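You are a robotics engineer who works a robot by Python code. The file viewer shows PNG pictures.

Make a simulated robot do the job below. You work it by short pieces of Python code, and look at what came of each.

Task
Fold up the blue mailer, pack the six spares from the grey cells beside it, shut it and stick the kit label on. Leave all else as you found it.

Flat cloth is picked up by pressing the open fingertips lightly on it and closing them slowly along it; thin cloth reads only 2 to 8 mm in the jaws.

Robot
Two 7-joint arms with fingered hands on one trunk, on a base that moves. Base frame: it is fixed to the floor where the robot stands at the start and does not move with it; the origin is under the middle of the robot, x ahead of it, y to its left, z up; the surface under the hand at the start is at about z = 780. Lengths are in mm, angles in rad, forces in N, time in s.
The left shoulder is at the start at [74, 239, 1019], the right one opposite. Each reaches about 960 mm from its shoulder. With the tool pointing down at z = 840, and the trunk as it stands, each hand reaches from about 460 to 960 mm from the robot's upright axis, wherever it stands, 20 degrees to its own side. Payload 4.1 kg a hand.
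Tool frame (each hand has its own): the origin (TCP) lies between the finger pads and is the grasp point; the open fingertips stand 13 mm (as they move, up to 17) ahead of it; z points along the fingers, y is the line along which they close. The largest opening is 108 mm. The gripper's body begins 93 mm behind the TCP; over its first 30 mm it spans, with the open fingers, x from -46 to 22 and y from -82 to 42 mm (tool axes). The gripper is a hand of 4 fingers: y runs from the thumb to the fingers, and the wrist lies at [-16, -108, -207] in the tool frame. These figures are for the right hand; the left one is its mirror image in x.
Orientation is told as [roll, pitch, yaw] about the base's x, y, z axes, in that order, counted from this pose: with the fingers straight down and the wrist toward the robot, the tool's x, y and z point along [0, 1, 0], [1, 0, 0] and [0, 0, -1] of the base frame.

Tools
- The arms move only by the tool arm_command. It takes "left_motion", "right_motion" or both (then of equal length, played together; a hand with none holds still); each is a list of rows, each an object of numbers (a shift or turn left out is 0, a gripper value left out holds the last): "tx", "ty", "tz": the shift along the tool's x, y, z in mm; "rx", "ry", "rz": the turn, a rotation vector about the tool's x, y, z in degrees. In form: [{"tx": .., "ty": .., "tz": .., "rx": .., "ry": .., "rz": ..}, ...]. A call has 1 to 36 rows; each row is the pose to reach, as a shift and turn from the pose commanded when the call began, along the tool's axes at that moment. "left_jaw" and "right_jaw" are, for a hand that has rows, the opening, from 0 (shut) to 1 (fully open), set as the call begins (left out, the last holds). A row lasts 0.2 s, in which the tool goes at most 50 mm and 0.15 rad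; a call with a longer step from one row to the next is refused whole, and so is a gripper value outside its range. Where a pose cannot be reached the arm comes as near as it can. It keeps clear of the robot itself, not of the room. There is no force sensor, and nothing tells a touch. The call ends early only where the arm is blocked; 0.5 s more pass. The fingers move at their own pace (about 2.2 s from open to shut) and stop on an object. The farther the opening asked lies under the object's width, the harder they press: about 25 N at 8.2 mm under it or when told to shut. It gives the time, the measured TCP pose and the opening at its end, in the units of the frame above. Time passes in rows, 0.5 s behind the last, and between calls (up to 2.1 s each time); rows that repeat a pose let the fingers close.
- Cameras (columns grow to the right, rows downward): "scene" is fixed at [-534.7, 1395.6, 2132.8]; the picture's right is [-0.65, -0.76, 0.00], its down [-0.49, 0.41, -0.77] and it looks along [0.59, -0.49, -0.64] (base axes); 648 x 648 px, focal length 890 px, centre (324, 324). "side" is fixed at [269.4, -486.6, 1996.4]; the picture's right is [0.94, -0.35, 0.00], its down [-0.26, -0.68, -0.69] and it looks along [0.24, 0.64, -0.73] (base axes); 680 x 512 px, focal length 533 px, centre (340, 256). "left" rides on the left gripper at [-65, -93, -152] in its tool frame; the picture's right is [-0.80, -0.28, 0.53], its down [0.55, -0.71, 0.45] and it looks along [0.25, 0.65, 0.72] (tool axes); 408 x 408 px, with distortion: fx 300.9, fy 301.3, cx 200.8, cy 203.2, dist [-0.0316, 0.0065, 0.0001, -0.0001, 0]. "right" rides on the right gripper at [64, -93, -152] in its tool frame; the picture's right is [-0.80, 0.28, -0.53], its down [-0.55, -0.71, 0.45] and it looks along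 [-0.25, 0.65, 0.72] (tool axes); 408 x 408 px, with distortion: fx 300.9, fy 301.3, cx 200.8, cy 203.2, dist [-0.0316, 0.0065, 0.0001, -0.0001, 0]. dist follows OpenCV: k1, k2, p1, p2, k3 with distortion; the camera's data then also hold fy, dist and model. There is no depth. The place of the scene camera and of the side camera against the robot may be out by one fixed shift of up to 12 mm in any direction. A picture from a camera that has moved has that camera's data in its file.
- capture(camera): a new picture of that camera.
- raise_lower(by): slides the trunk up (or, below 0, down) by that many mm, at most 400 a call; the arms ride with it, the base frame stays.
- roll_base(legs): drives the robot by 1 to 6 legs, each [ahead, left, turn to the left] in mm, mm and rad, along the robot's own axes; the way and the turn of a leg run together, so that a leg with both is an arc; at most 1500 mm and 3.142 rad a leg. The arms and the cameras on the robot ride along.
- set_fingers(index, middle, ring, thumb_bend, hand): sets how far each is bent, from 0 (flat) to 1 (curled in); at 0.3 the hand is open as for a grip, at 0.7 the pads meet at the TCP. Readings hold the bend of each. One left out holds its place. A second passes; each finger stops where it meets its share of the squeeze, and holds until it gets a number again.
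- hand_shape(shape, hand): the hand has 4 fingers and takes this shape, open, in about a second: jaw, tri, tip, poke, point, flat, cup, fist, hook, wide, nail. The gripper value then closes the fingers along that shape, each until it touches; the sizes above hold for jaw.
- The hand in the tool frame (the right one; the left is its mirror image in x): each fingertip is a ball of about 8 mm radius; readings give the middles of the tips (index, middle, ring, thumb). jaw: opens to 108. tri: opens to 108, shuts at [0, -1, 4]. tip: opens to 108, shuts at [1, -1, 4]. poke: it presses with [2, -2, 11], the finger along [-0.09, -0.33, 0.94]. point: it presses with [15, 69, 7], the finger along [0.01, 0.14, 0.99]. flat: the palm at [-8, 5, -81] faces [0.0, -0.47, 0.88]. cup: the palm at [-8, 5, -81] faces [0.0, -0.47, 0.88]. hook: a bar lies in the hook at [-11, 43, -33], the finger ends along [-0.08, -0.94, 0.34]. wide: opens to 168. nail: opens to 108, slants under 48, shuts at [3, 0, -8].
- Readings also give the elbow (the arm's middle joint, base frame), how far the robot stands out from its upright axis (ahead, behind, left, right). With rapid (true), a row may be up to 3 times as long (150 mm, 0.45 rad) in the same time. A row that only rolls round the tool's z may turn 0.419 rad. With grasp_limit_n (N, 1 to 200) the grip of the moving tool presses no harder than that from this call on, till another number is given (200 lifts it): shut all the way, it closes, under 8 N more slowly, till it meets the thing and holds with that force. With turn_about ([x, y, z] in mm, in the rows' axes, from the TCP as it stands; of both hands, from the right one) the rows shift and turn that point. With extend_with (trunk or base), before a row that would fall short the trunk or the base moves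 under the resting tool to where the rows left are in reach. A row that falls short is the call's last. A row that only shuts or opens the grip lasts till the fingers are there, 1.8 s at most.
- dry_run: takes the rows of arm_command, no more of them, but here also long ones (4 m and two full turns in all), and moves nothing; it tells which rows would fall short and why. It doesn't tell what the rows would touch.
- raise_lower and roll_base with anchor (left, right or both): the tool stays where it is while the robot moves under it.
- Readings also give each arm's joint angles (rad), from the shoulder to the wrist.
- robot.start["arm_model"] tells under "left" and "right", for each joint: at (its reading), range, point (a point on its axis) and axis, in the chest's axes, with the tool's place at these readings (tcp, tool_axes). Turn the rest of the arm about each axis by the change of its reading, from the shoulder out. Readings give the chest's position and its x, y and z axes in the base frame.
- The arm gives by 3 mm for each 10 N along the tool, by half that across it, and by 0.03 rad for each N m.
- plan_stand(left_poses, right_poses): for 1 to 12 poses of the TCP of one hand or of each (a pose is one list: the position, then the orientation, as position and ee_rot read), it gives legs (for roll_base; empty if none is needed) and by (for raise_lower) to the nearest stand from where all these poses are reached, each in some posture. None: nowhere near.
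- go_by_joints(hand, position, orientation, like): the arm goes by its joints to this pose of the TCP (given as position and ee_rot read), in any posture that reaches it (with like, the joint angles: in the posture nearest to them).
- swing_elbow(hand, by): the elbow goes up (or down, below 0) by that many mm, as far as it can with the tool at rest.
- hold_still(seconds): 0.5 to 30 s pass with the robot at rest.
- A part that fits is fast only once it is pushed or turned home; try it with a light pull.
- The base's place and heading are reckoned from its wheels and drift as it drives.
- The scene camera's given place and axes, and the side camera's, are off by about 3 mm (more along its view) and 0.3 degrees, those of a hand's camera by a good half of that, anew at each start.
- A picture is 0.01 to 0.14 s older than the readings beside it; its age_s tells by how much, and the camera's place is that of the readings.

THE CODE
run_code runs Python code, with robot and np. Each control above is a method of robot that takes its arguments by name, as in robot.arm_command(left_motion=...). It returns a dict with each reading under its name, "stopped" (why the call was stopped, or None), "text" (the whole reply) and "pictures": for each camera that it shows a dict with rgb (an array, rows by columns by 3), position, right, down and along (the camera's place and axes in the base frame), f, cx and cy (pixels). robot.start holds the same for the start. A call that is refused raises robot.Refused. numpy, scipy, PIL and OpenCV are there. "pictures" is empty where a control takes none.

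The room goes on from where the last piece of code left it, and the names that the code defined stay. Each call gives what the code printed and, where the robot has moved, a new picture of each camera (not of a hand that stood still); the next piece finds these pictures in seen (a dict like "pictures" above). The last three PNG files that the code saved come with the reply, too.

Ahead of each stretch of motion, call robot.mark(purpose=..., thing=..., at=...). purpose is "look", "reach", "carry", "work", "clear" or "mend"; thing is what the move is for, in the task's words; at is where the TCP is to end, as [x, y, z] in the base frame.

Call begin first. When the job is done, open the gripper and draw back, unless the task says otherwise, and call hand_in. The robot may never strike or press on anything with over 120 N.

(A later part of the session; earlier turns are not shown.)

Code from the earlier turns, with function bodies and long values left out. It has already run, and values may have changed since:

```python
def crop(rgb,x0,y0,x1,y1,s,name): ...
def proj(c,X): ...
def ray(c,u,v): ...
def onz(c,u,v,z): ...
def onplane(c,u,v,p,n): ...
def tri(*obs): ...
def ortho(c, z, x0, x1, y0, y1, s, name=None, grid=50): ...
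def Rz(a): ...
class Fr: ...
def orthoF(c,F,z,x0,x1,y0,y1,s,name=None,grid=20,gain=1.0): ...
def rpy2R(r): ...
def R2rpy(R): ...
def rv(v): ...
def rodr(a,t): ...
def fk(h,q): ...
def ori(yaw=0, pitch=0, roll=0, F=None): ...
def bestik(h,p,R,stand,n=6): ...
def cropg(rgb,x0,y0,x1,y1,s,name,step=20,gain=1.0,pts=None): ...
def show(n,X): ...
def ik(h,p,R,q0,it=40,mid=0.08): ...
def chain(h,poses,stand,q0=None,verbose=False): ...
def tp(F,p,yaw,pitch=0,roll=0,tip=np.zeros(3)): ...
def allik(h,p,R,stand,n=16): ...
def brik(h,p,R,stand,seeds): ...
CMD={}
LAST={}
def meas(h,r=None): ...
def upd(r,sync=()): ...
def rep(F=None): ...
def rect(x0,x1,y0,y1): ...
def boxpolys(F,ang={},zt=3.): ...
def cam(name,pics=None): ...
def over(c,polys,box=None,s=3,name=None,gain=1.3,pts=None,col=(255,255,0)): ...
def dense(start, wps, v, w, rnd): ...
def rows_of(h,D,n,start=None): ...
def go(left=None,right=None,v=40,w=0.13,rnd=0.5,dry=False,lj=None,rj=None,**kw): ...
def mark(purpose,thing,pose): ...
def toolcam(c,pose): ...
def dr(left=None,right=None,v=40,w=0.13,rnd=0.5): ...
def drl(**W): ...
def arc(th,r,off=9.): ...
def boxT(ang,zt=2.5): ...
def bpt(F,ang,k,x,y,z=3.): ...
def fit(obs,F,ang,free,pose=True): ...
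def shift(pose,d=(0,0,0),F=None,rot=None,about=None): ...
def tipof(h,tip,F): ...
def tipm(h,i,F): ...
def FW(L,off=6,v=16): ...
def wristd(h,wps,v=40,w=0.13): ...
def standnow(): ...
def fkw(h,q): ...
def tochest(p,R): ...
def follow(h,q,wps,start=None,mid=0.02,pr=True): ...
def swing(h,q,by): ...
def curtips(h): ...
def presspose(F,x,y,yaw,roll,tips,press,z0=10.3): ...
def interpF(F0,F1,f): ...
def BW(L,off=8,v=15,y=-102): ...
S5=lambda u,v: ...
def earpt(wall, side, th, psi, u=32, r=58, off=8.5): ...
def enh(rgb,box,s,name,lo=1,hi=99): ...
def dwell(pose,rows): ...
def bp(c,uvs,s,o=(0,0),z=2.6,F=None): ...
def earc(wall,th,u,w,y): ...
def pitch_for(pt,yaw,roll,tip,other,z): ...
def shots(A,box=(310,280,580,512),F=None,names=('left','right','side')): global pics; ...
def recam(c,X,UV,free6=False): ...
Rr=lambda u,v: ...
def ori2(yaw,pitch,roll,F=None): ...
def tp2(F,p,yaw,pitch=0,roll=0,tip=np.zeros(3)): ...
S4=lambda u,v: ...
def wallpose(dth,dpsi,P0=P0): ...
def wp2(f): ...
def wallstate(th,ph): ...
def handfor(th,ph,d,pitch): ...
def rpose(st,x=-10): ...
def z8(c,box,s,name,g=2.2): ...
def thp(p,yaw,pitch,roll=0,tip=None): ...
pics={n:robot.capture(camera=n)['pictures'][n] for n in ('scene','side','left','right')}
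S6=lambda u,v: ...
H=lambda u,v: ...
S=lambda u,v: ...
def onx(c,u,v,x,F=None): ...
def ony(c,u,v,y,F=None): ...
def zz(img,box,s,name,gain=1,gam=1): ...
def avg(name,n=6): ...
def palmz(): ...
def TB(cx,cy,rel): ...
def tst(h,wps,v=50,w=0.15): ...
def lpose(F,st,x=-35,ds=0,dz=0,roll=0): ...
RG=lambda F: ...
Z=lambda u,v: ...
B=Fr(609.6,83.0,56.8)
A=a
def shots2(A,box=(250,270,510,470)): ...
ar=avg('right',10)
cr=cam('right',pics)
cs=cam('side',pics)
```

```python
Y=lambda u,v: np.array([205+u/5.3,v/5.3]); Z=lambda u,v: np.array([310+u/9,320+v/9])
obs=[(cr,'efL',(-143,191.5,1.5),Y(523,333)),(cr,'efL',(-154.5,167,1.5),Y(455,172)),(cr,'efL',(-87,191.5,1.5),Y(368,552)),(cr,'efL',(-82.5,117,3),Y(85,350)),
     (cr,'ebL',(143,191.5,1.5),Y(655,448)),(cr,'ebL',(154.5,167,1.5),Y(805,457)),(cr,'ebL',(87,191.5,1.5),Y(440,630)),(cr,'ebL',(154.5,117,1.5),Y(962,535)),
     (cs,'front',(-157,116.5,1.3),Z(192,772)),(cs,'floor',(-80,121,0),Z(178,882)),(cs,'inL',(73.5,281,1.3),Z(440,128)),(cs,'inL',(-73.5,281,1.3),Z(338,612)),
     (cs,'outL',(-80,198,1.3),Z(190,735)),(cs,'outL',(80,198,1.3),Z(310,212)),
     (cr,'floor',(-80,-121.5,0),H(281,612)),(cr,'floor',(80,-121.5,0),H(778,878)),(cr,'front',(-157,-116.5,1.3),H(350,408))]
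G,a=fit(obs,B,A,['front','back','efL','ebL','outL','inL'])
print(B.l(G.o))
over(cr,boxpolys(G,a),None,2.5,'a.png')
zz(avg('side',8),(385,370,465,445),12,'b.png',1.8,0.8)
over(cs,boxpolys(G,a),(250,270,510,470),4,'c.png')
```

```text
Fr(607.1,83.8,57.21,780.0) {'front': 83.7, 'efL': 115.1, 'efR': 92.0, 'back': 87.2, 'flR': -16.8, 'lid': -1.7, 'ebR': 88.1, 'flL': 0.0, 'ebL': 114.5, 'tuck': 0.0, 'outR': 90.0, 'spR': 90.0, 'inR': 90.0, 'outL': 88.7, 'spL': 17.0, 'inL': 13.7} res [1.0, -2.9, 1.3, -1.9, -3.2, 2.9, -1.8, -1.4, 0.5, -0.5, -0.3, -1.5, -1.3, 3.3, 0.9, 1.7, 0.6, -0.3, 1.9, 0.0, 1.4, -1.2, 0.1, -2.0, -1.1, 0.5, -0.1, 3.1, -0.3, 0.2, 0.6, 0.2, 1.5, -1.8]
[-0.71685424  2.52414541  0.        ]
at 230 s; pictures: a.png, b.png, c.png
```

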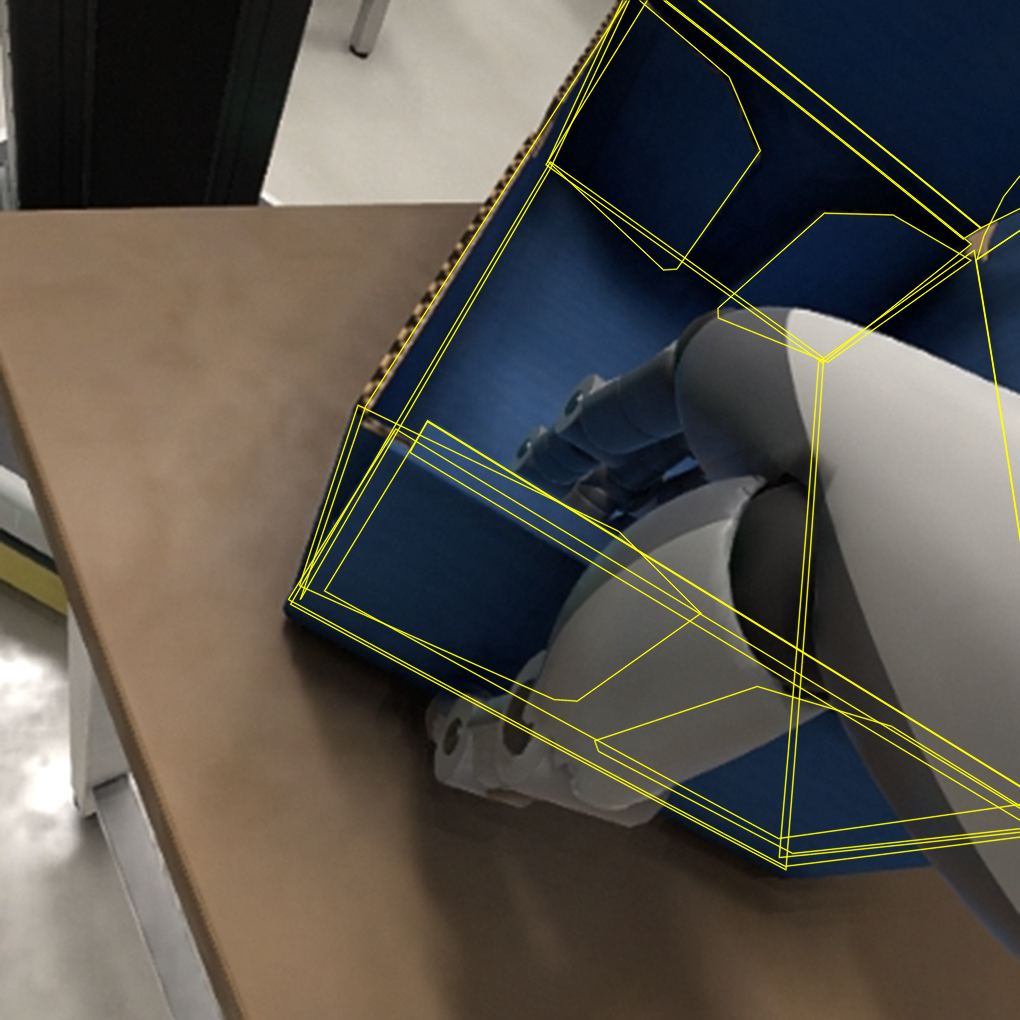

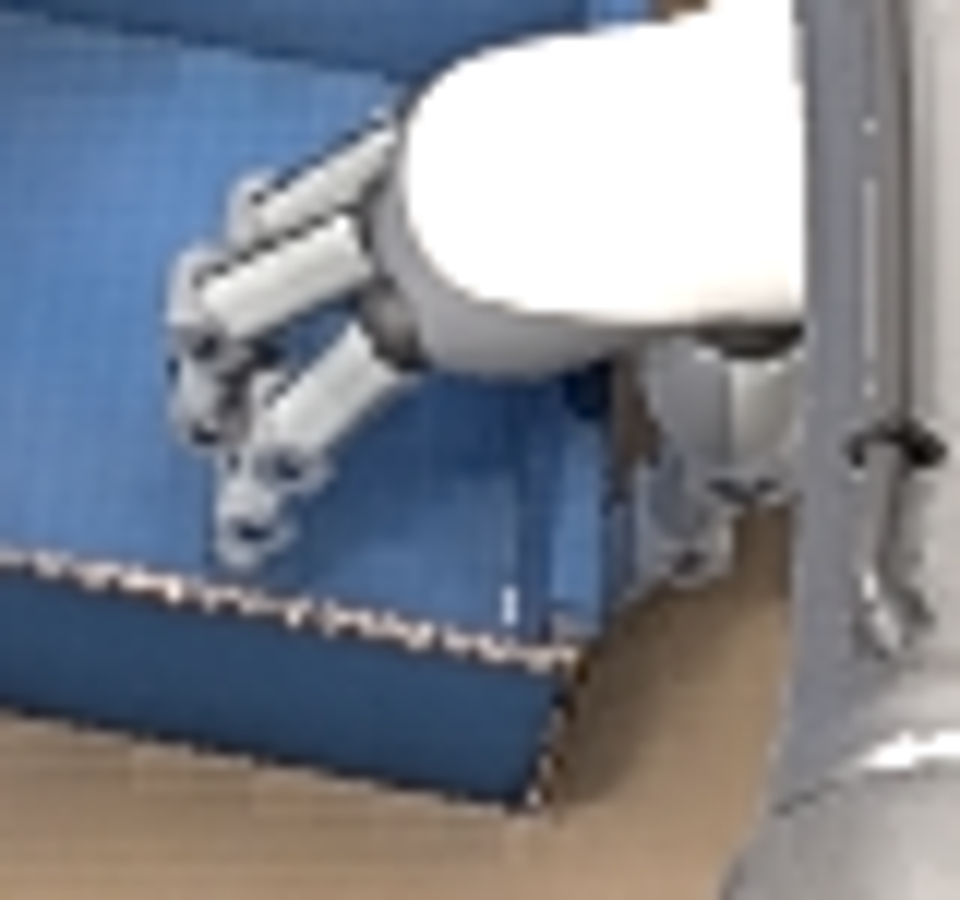

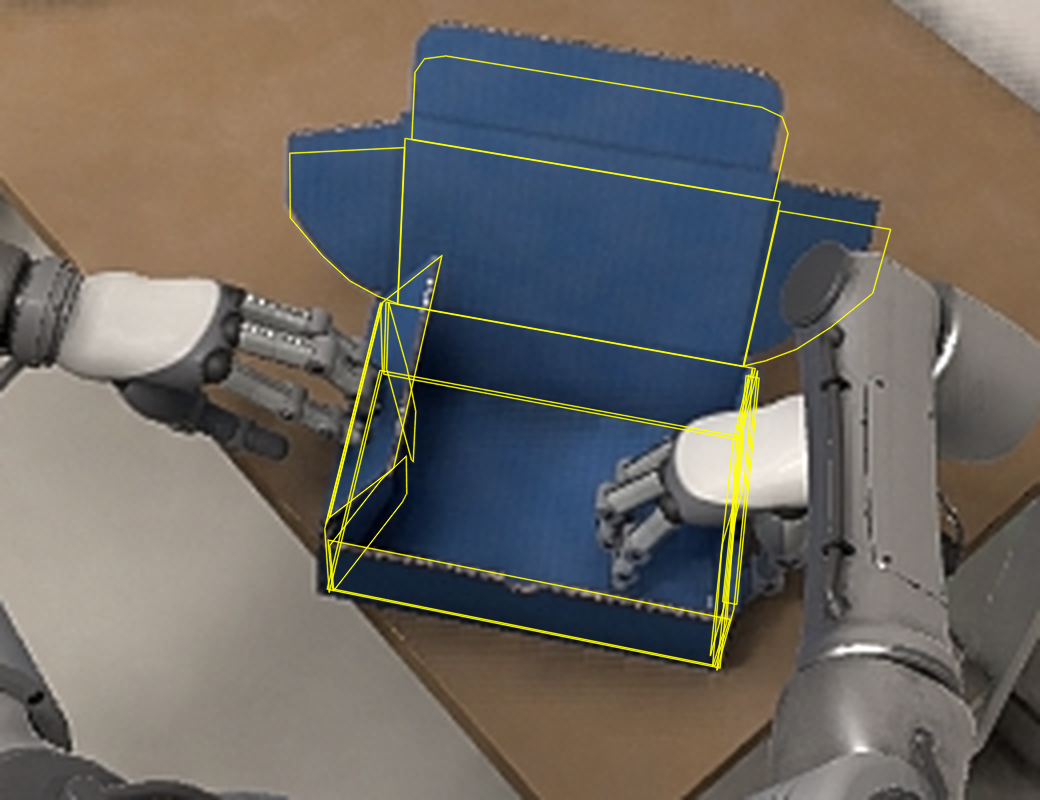

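```python
B=Fr(606.6,83.8,57.1); A=a; A.update(lid=-8)
Lb=lpose(B,(67,19,50,45),x=-36)
Ru=tp2(B,(-28,-114,100),90,0,3)
Rv=tp2(B,(-18,-50,104),90,5,1)
Rw=tp2(B,(-12,6,60),90,8,0)
Rx=tp2(B,(-12,8,14),90,8,0)
print([B.l(Rx[0]+Rx[1]@np.array(q)).round(1).tolist() for q in LAST['r']['right_fingertips']])
Ry=shift(Rx,rot=(20,0,0),F=B,about=Rx[0]+Rx[1]@np.array([0,-16,3.2]))
print(B.l(Ry[0]),(B.R.T@Ry[1]).round(2))
print(wristd('right',[Ru,Rv,Rw,Rx,Ry])); print(dr(right=[Ru,Rv,Rw,Rx,Ry]))
```

```text
[[-20.4, 64.9, 18.0], [-0.6, 65.5, 21.8], [12.9, 66.2, 24.4], [-11.9, -5.3, 9.0]]
[-12.           5.22591731  18.94134987] [[-1.    0.   -0.  ]
 [-0.    0.88  0.47]
 [ 0.    0.47 -0.88]]
[669, 658, 644, 631, 621, 620, 628, 646, 665, 685, 699, 701]
n=12 every row is in reach
at 230 s; pictures: scene, side
```

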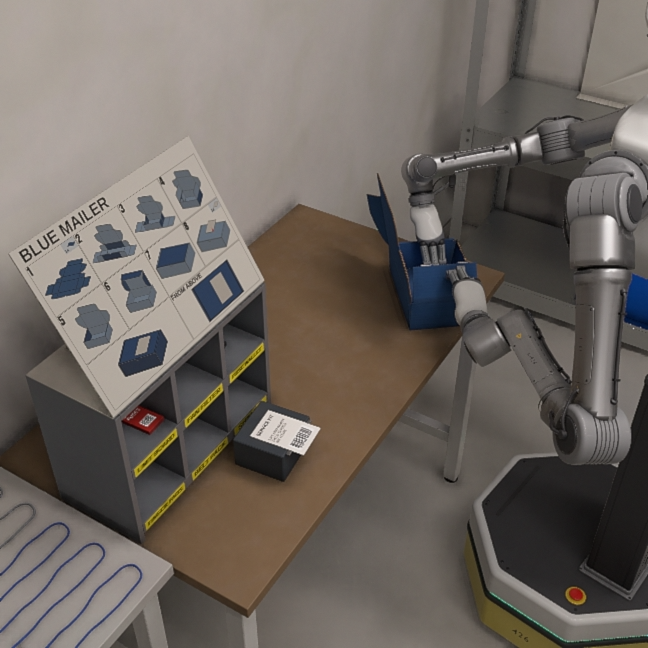

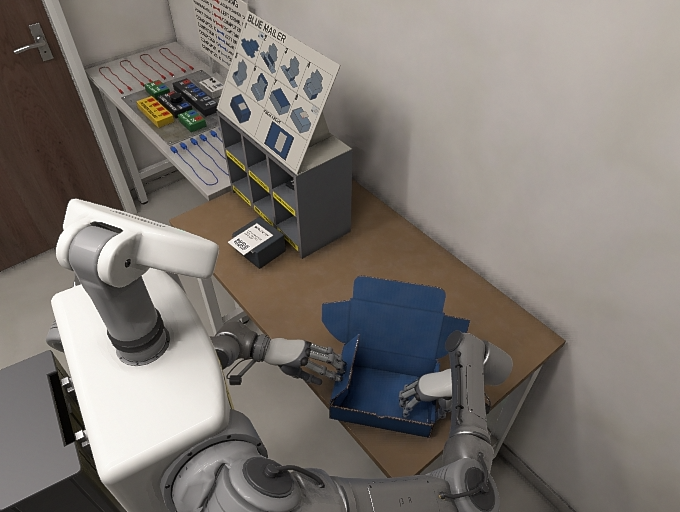

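```python
print(B.l(CMD['right'][0]))
Rq=tp2(B,(-30,-120,28),90,-3,4)
Ru=tp2(B,(-28,-118,103),90,0,3)
Rv=tp2(B,(-18,-55,106),90,5,1)
Rx=tp2(B,(-12,8,13.3),90,8,0)
mark('mend','left ears of the blue mailer',Rx)
r=go(left=[(Lb[0],Lb[1],22),dwell(Lb,12)],right=[dwell(CMD['right'],3),(Rq[0],Rq[1],15),(Ru[0],Ru[1],36),(Rv[0],Rv[1],36),(Rw[0],Rw[1],34),(Rx[0],Rx[1],16)])
rep(B)
A.update(outL=72,spL=10,inL=10)
shots2(A)
```

```text
[ -30.63341151 -115.7895353    14.5       ]
t 234.2 stopped None base [115.6, -34.8, 0.173] chest z 1315.0
left tcp [-38.8 208.2  92. ] err [-2.8  0.4 -0.5] [ 0.  -0.1 -0.3] gap 57.9 bend [0.34, 0.33, 0.33, 0.43] 
   tips [[-47.3, 166.9, 126.1], [-29.7, 164.5, 129.8], [-11.8, 167.8, 133.2], [-37.7, 218.8, 76.5]] 
   q [-0.538, 0.789, -0.654, 2.307, 0.773, 0.054, -0.552]
right tcp [-12.7   6.4  16.7] err [-0.7 -1.6  3.4] [-0.3  0.1  0.3] gap 54.4 bend [0.34, 0.33, 0.33, 0.67] 
   tips [[-21.4, 63.3, 20.3], [-2.8, 64.7, 20.5], [13.4, 64.4, 24.2], [-13.6, -5.3, 13.5]] 
   q [0.77, 0.302, -0.981, 1.368, 1.573, -1.433, -1.454]
at 234 s; pictures: scene, right, left, side, a.png, b.png, c.png
```

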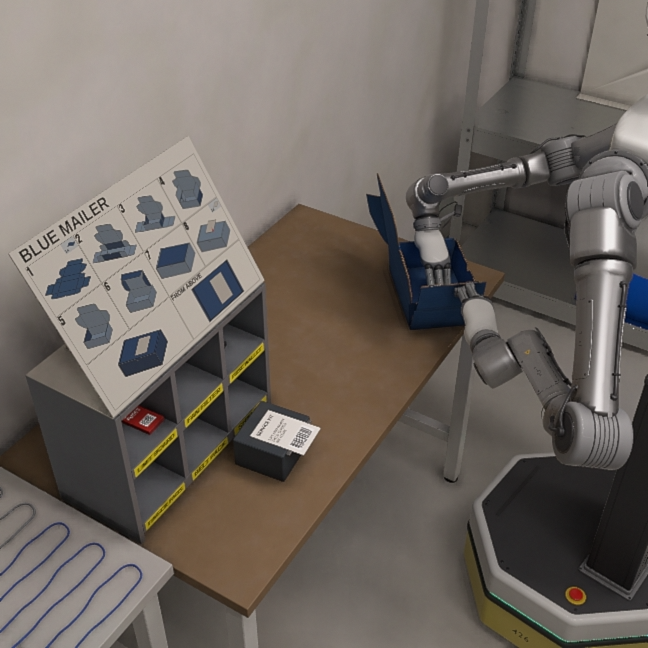

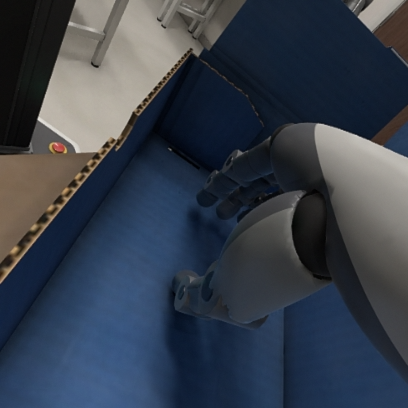

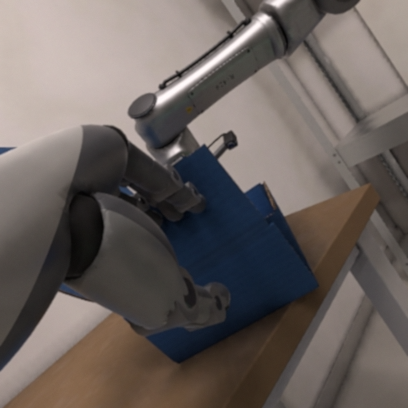

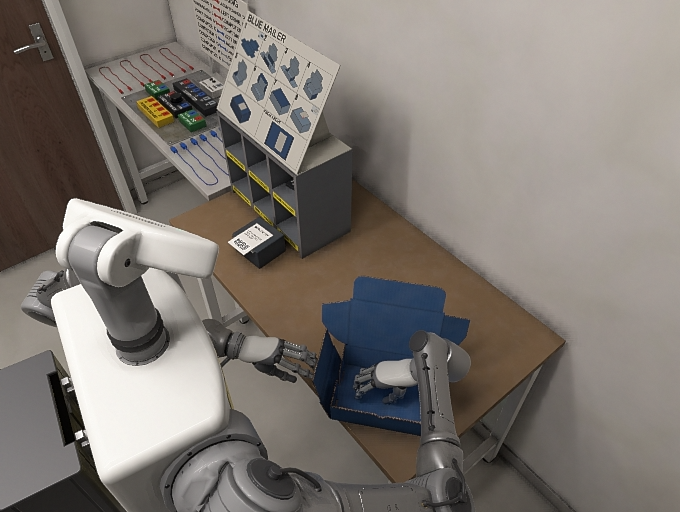

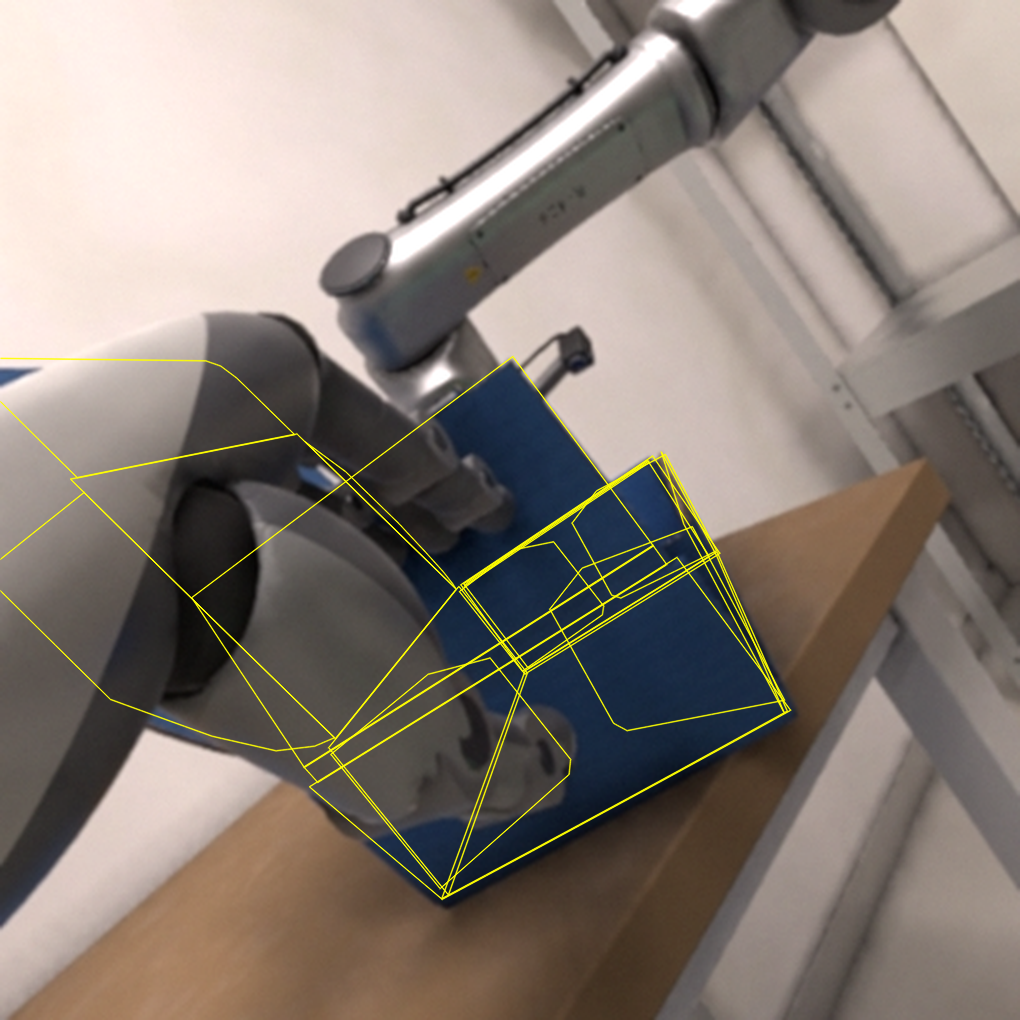

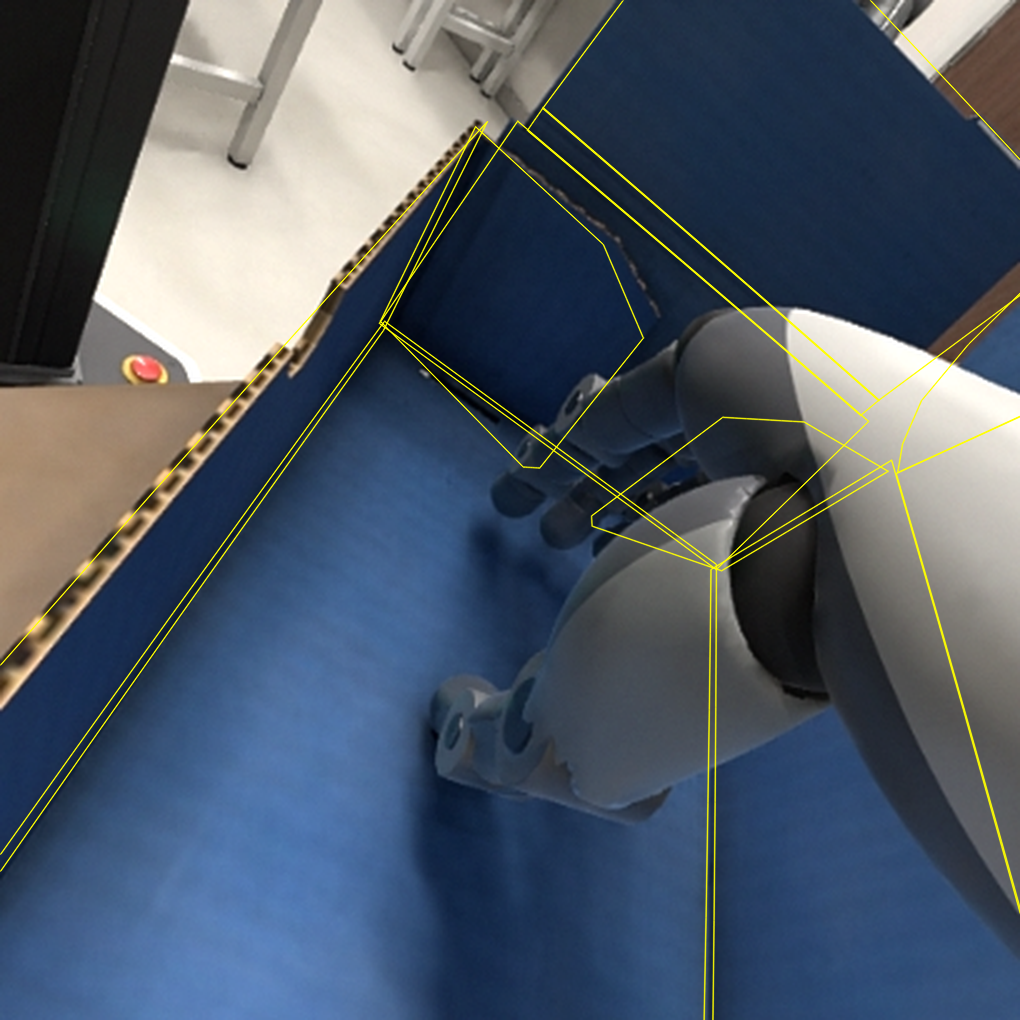

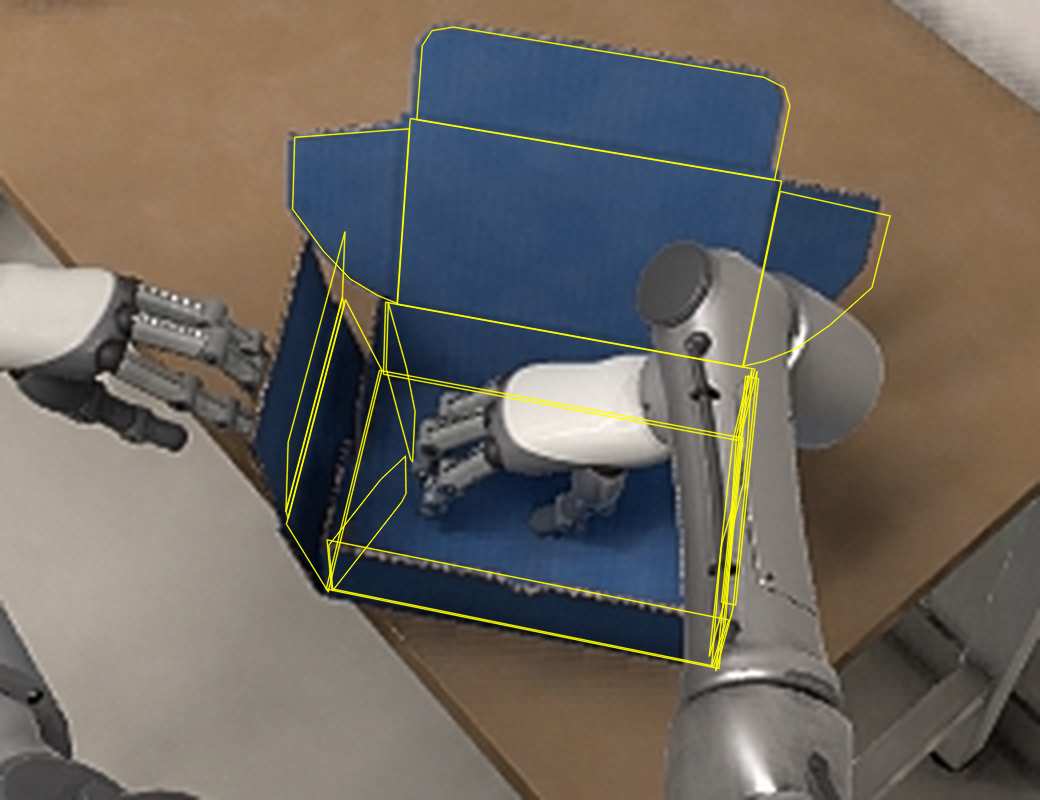

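```python
ar=avg('right',8); cr=cam('right',pics); cs=cam('side',pics); cl=cam('left',pics)
zz(ar,(140,30,300,190),6.5,'a.png',2.6,0.7)
zz(avg('side',8),(305,325,385,425),10,'b.png',2.2,0.75)
zz(avg('scene',6),(385,230,505,340),8,'c.png',1.6,0.8)
```

```text
at 234 s; pictures: a.png, b.png, c.png
```

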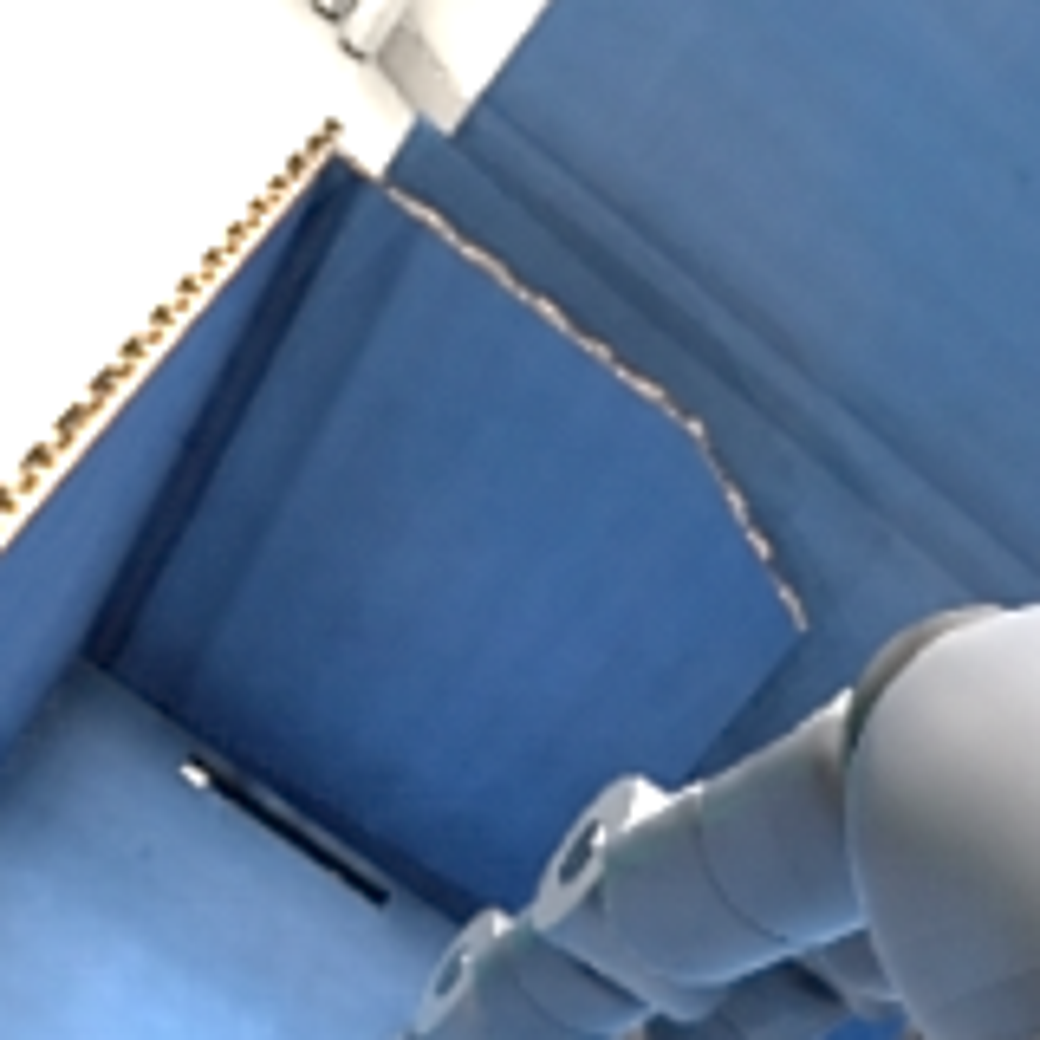

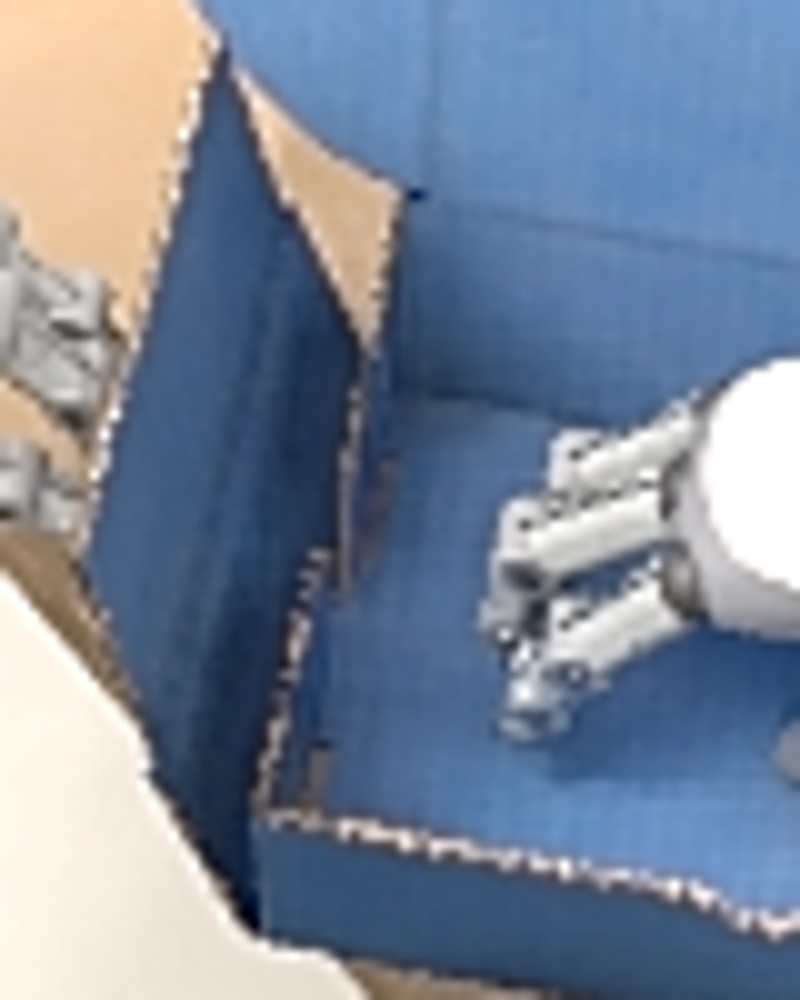

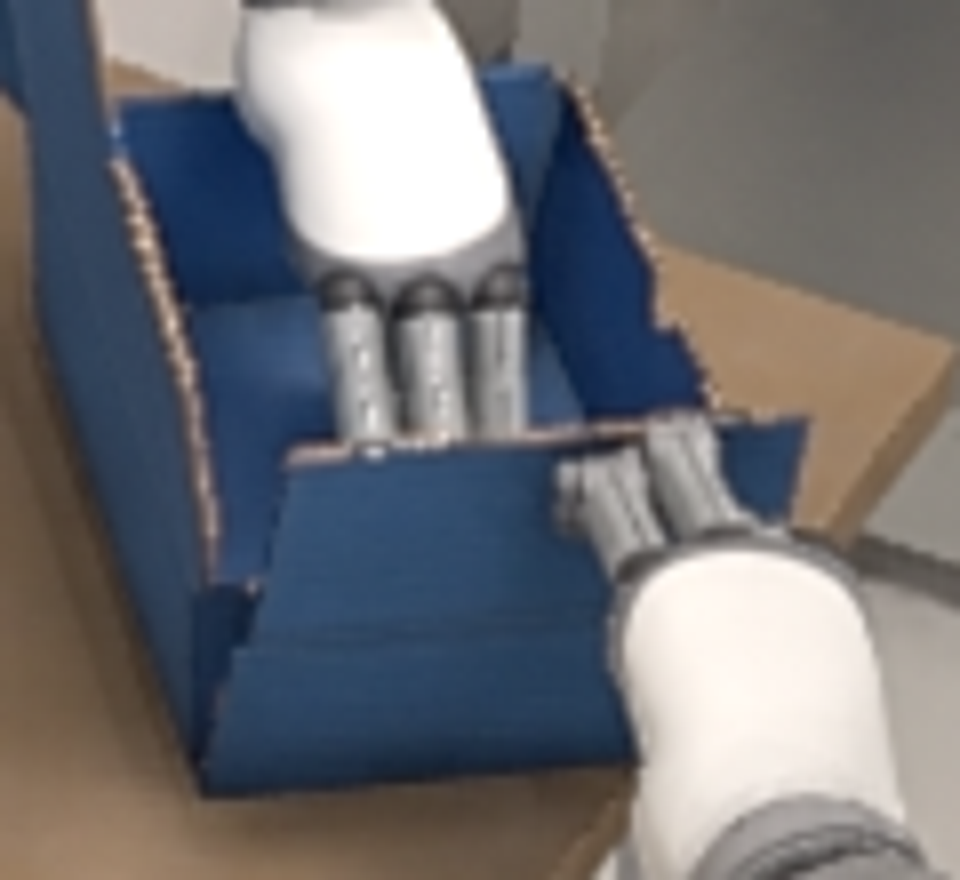

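```python
B=Fr(606.0,83.6,57.1); A.update(efL=91,ebL=91)
Ra=tp2(B,(-16,-8,24),90,6,1); Rb_=tp2(B,(-24,-50,23),90,1,5); Rc=tp2(B,(-25,-52,9.5),90,1,5)
W2=[dwell(CMD['left'],3)]+[lpose(B,s,x=-35)+(18,) for s in [(77,27,49,45),(87,35,48,45),(88,48,48,45),(88,62,48,44),(88,76,49,39),(89,90,50,34)]]
mark('work','left side wall of the blue mailer',W2[-1])
r=go(left=W2,right=[(Ra[0],Ra[1],20),(Rb_[0],Rb_[1],25),(Rc[0],Rc[1],9),dwell(Rc,7)])
rep(B)
A.update(outL=89,spL=45,inL=45)
shots2(A)
```

```text
t 237.4 stopped None base [115.6, -34.8, 0.173] chest z 1314.2
left tcp [-36.1 116.5  66.5] err [-1.1  1.6 -0.1] [-0.2 -0.1 -0.2] gap 59.5 bend [0.33, 0.32, 0.33, 0.43] 
   tips [[-44.3, 68.2, 92.3], [-26.8, 66.5, 95.5], [-8.9, 69.1, 99.4], [-35.0, 129.8, 53.2]] 
   q [-0.431, 0.342, -0.513, 2.251, 0.581, -0.532, -0.515]
right tcp [-24.5 -52.3  14.2] err [ 0.5 -0.3  4.7] [ 0.3 -0.1  0.1] gap 53.5 bend [0.34, 0.33, 0.33, 0.67] 
   tips [[-33.3, 4.6, 12.2], [-15.3, 7.1, 11.5], [1.7, 6.1, 12.9], [-26.1, -63.2, 11.3]] 
   q [0.84, 0.337, -1.023, 1.295, 1.56, -1.487, -1.45]
at 237 s; pictures: scene, right, left, side, a.png, b.png, c.png
```

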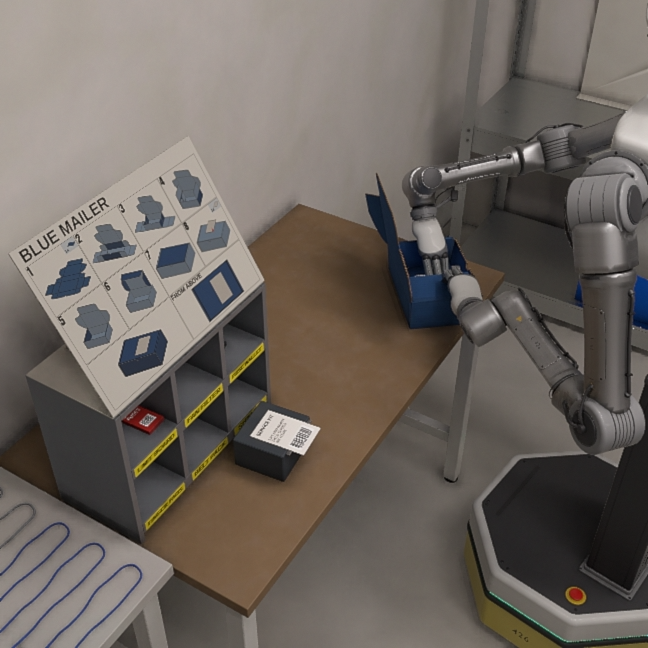

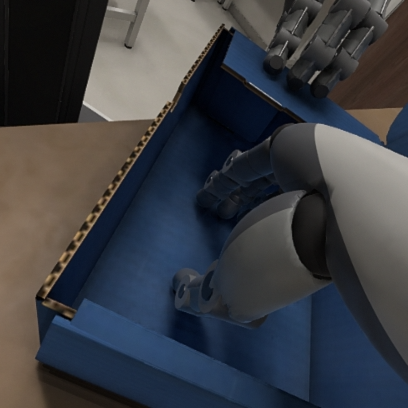

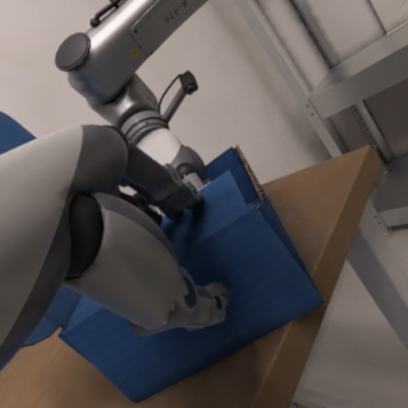

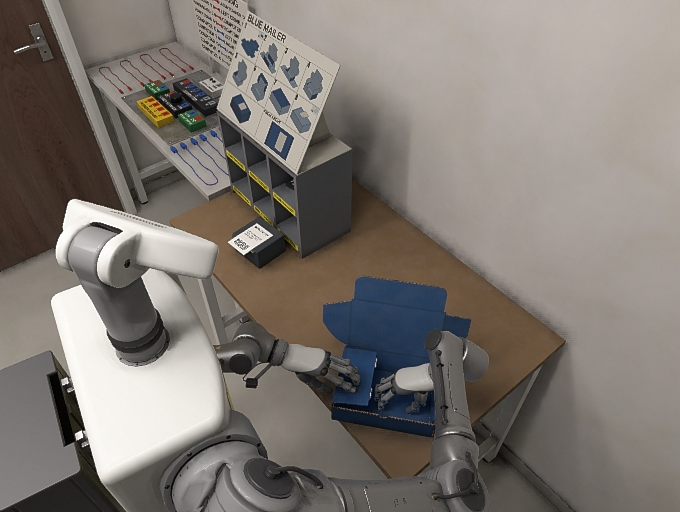

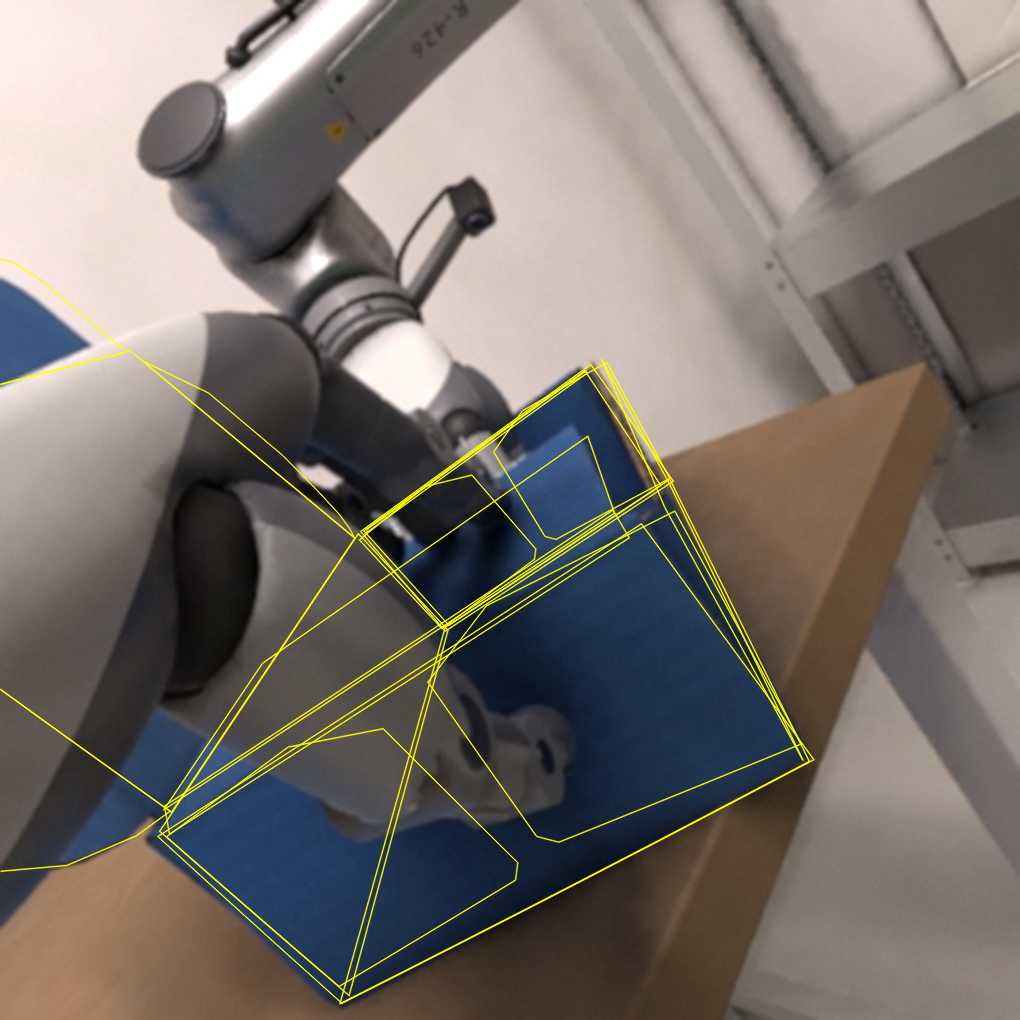

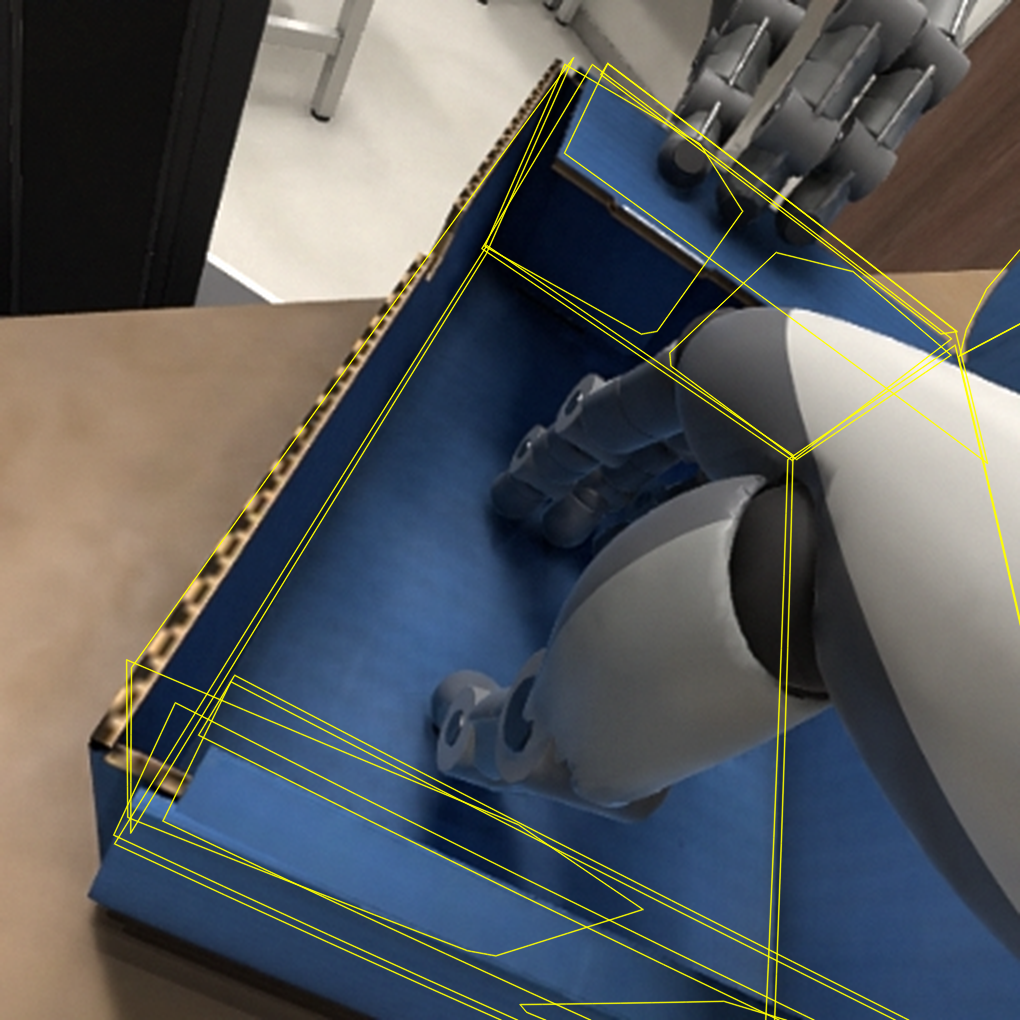

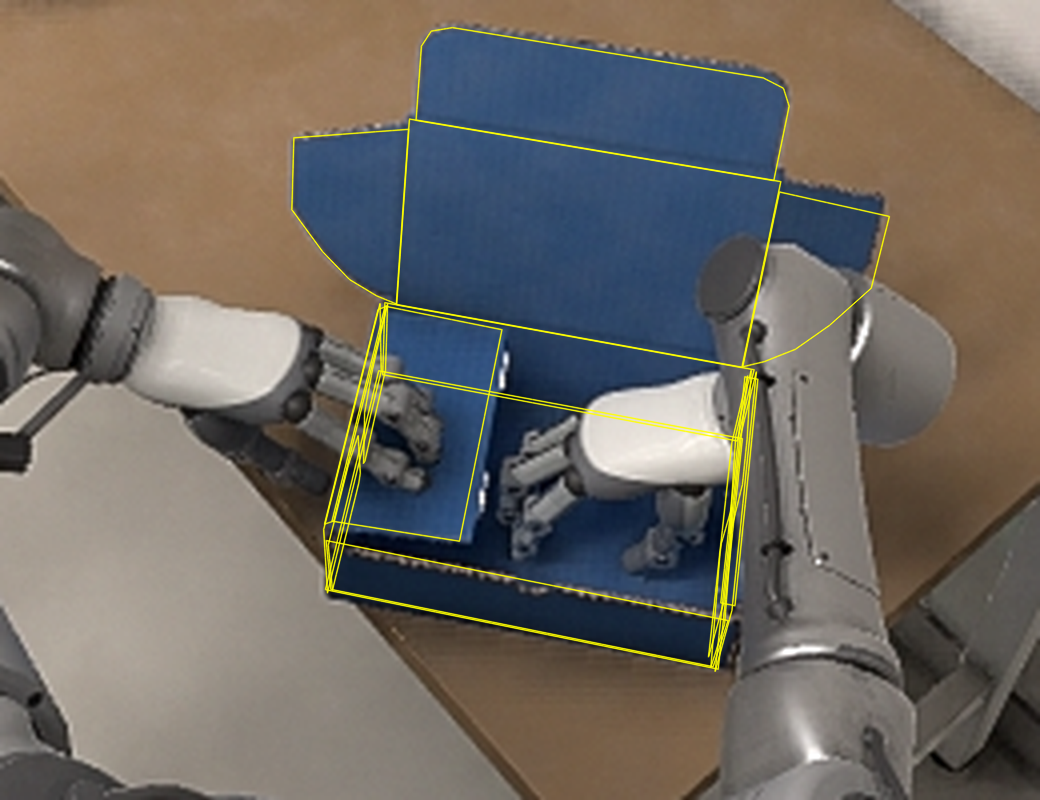

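```python
ar=avg('right',10); cr=cam('right',pics); cs=cam('side',pics); cl=cam('left',pics)
zz(ar,(175,10,325,170),6.5,'a.png',3.5,0.65)
zz(avg('left',8),(190,120,340,320),5,'b.png',2.0,0.75)
Z=lambda u,v: np.array([250+u/4,270+v/4])
obs=[(cr,'floor',(-80,-121.5,0),H(95,905)),(cr,'front',(-157,-116.5,1.3),H(98,738)),(cr,'front',(-157,116.5,1.3),H(562,62)),(cr,'inL',(-73.5,281,1.3),H(556,165)),
 (cl,'floor',(-80,121.5,0),H(810,762)),(cl,'floor',(80,121.5,0),H(341,1006)),(cl,'outL',(80,198,0),H(145,838)),(cl,'outL',(-80,198,0),H(641,520)),(cl,'inL',(-73.5,281,1.3),H(574,425)),
 (cs,'floor',(-80,121.5,0),Z(330,598)),(cs,'inL',(-73.5,281,1.3),Z(472,542)),(cs,'inL',(73.5,281,1.3),Z(508,330))]
G,a=fit(obs,B,A,['front','outL','inL'])
print(B.l(G.o))
over(cr,boxpolys(G,a),None,2.5,'c.png')
```

```text
Fr(612.4,82.2,58.02,780.0) {'front': 82.9, 'efL': 91.0, 'efR': 92.0, 'back': 87.2, 'flR': -16.8, 'lid': -8.0, 'ebR': 88.1, 'flL': 0.0, 'ebL': 91.0, 'tuck': 0.0, 'outR': 90.0, 'spR': 90.0, 'inR': 90.0, 'outL': 88.2, 'spL': 45.0, 'inL': 46.5} res [0.8, -0.1, 0.6, -0.9, -0.2, -0.5, 3.0, -0.5, 0.1, -2.5, 1.4, -1.3, 4.4, -1.1, -0.8, -0.2, 2.6, 2.6, 1.3, -1.5, -0.8, -0.9, -0.1, -1.0]
[ 2.27207134 -6.10013066  0.        ]
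at 237 s; pictures: a.png, b.png, c.png
```

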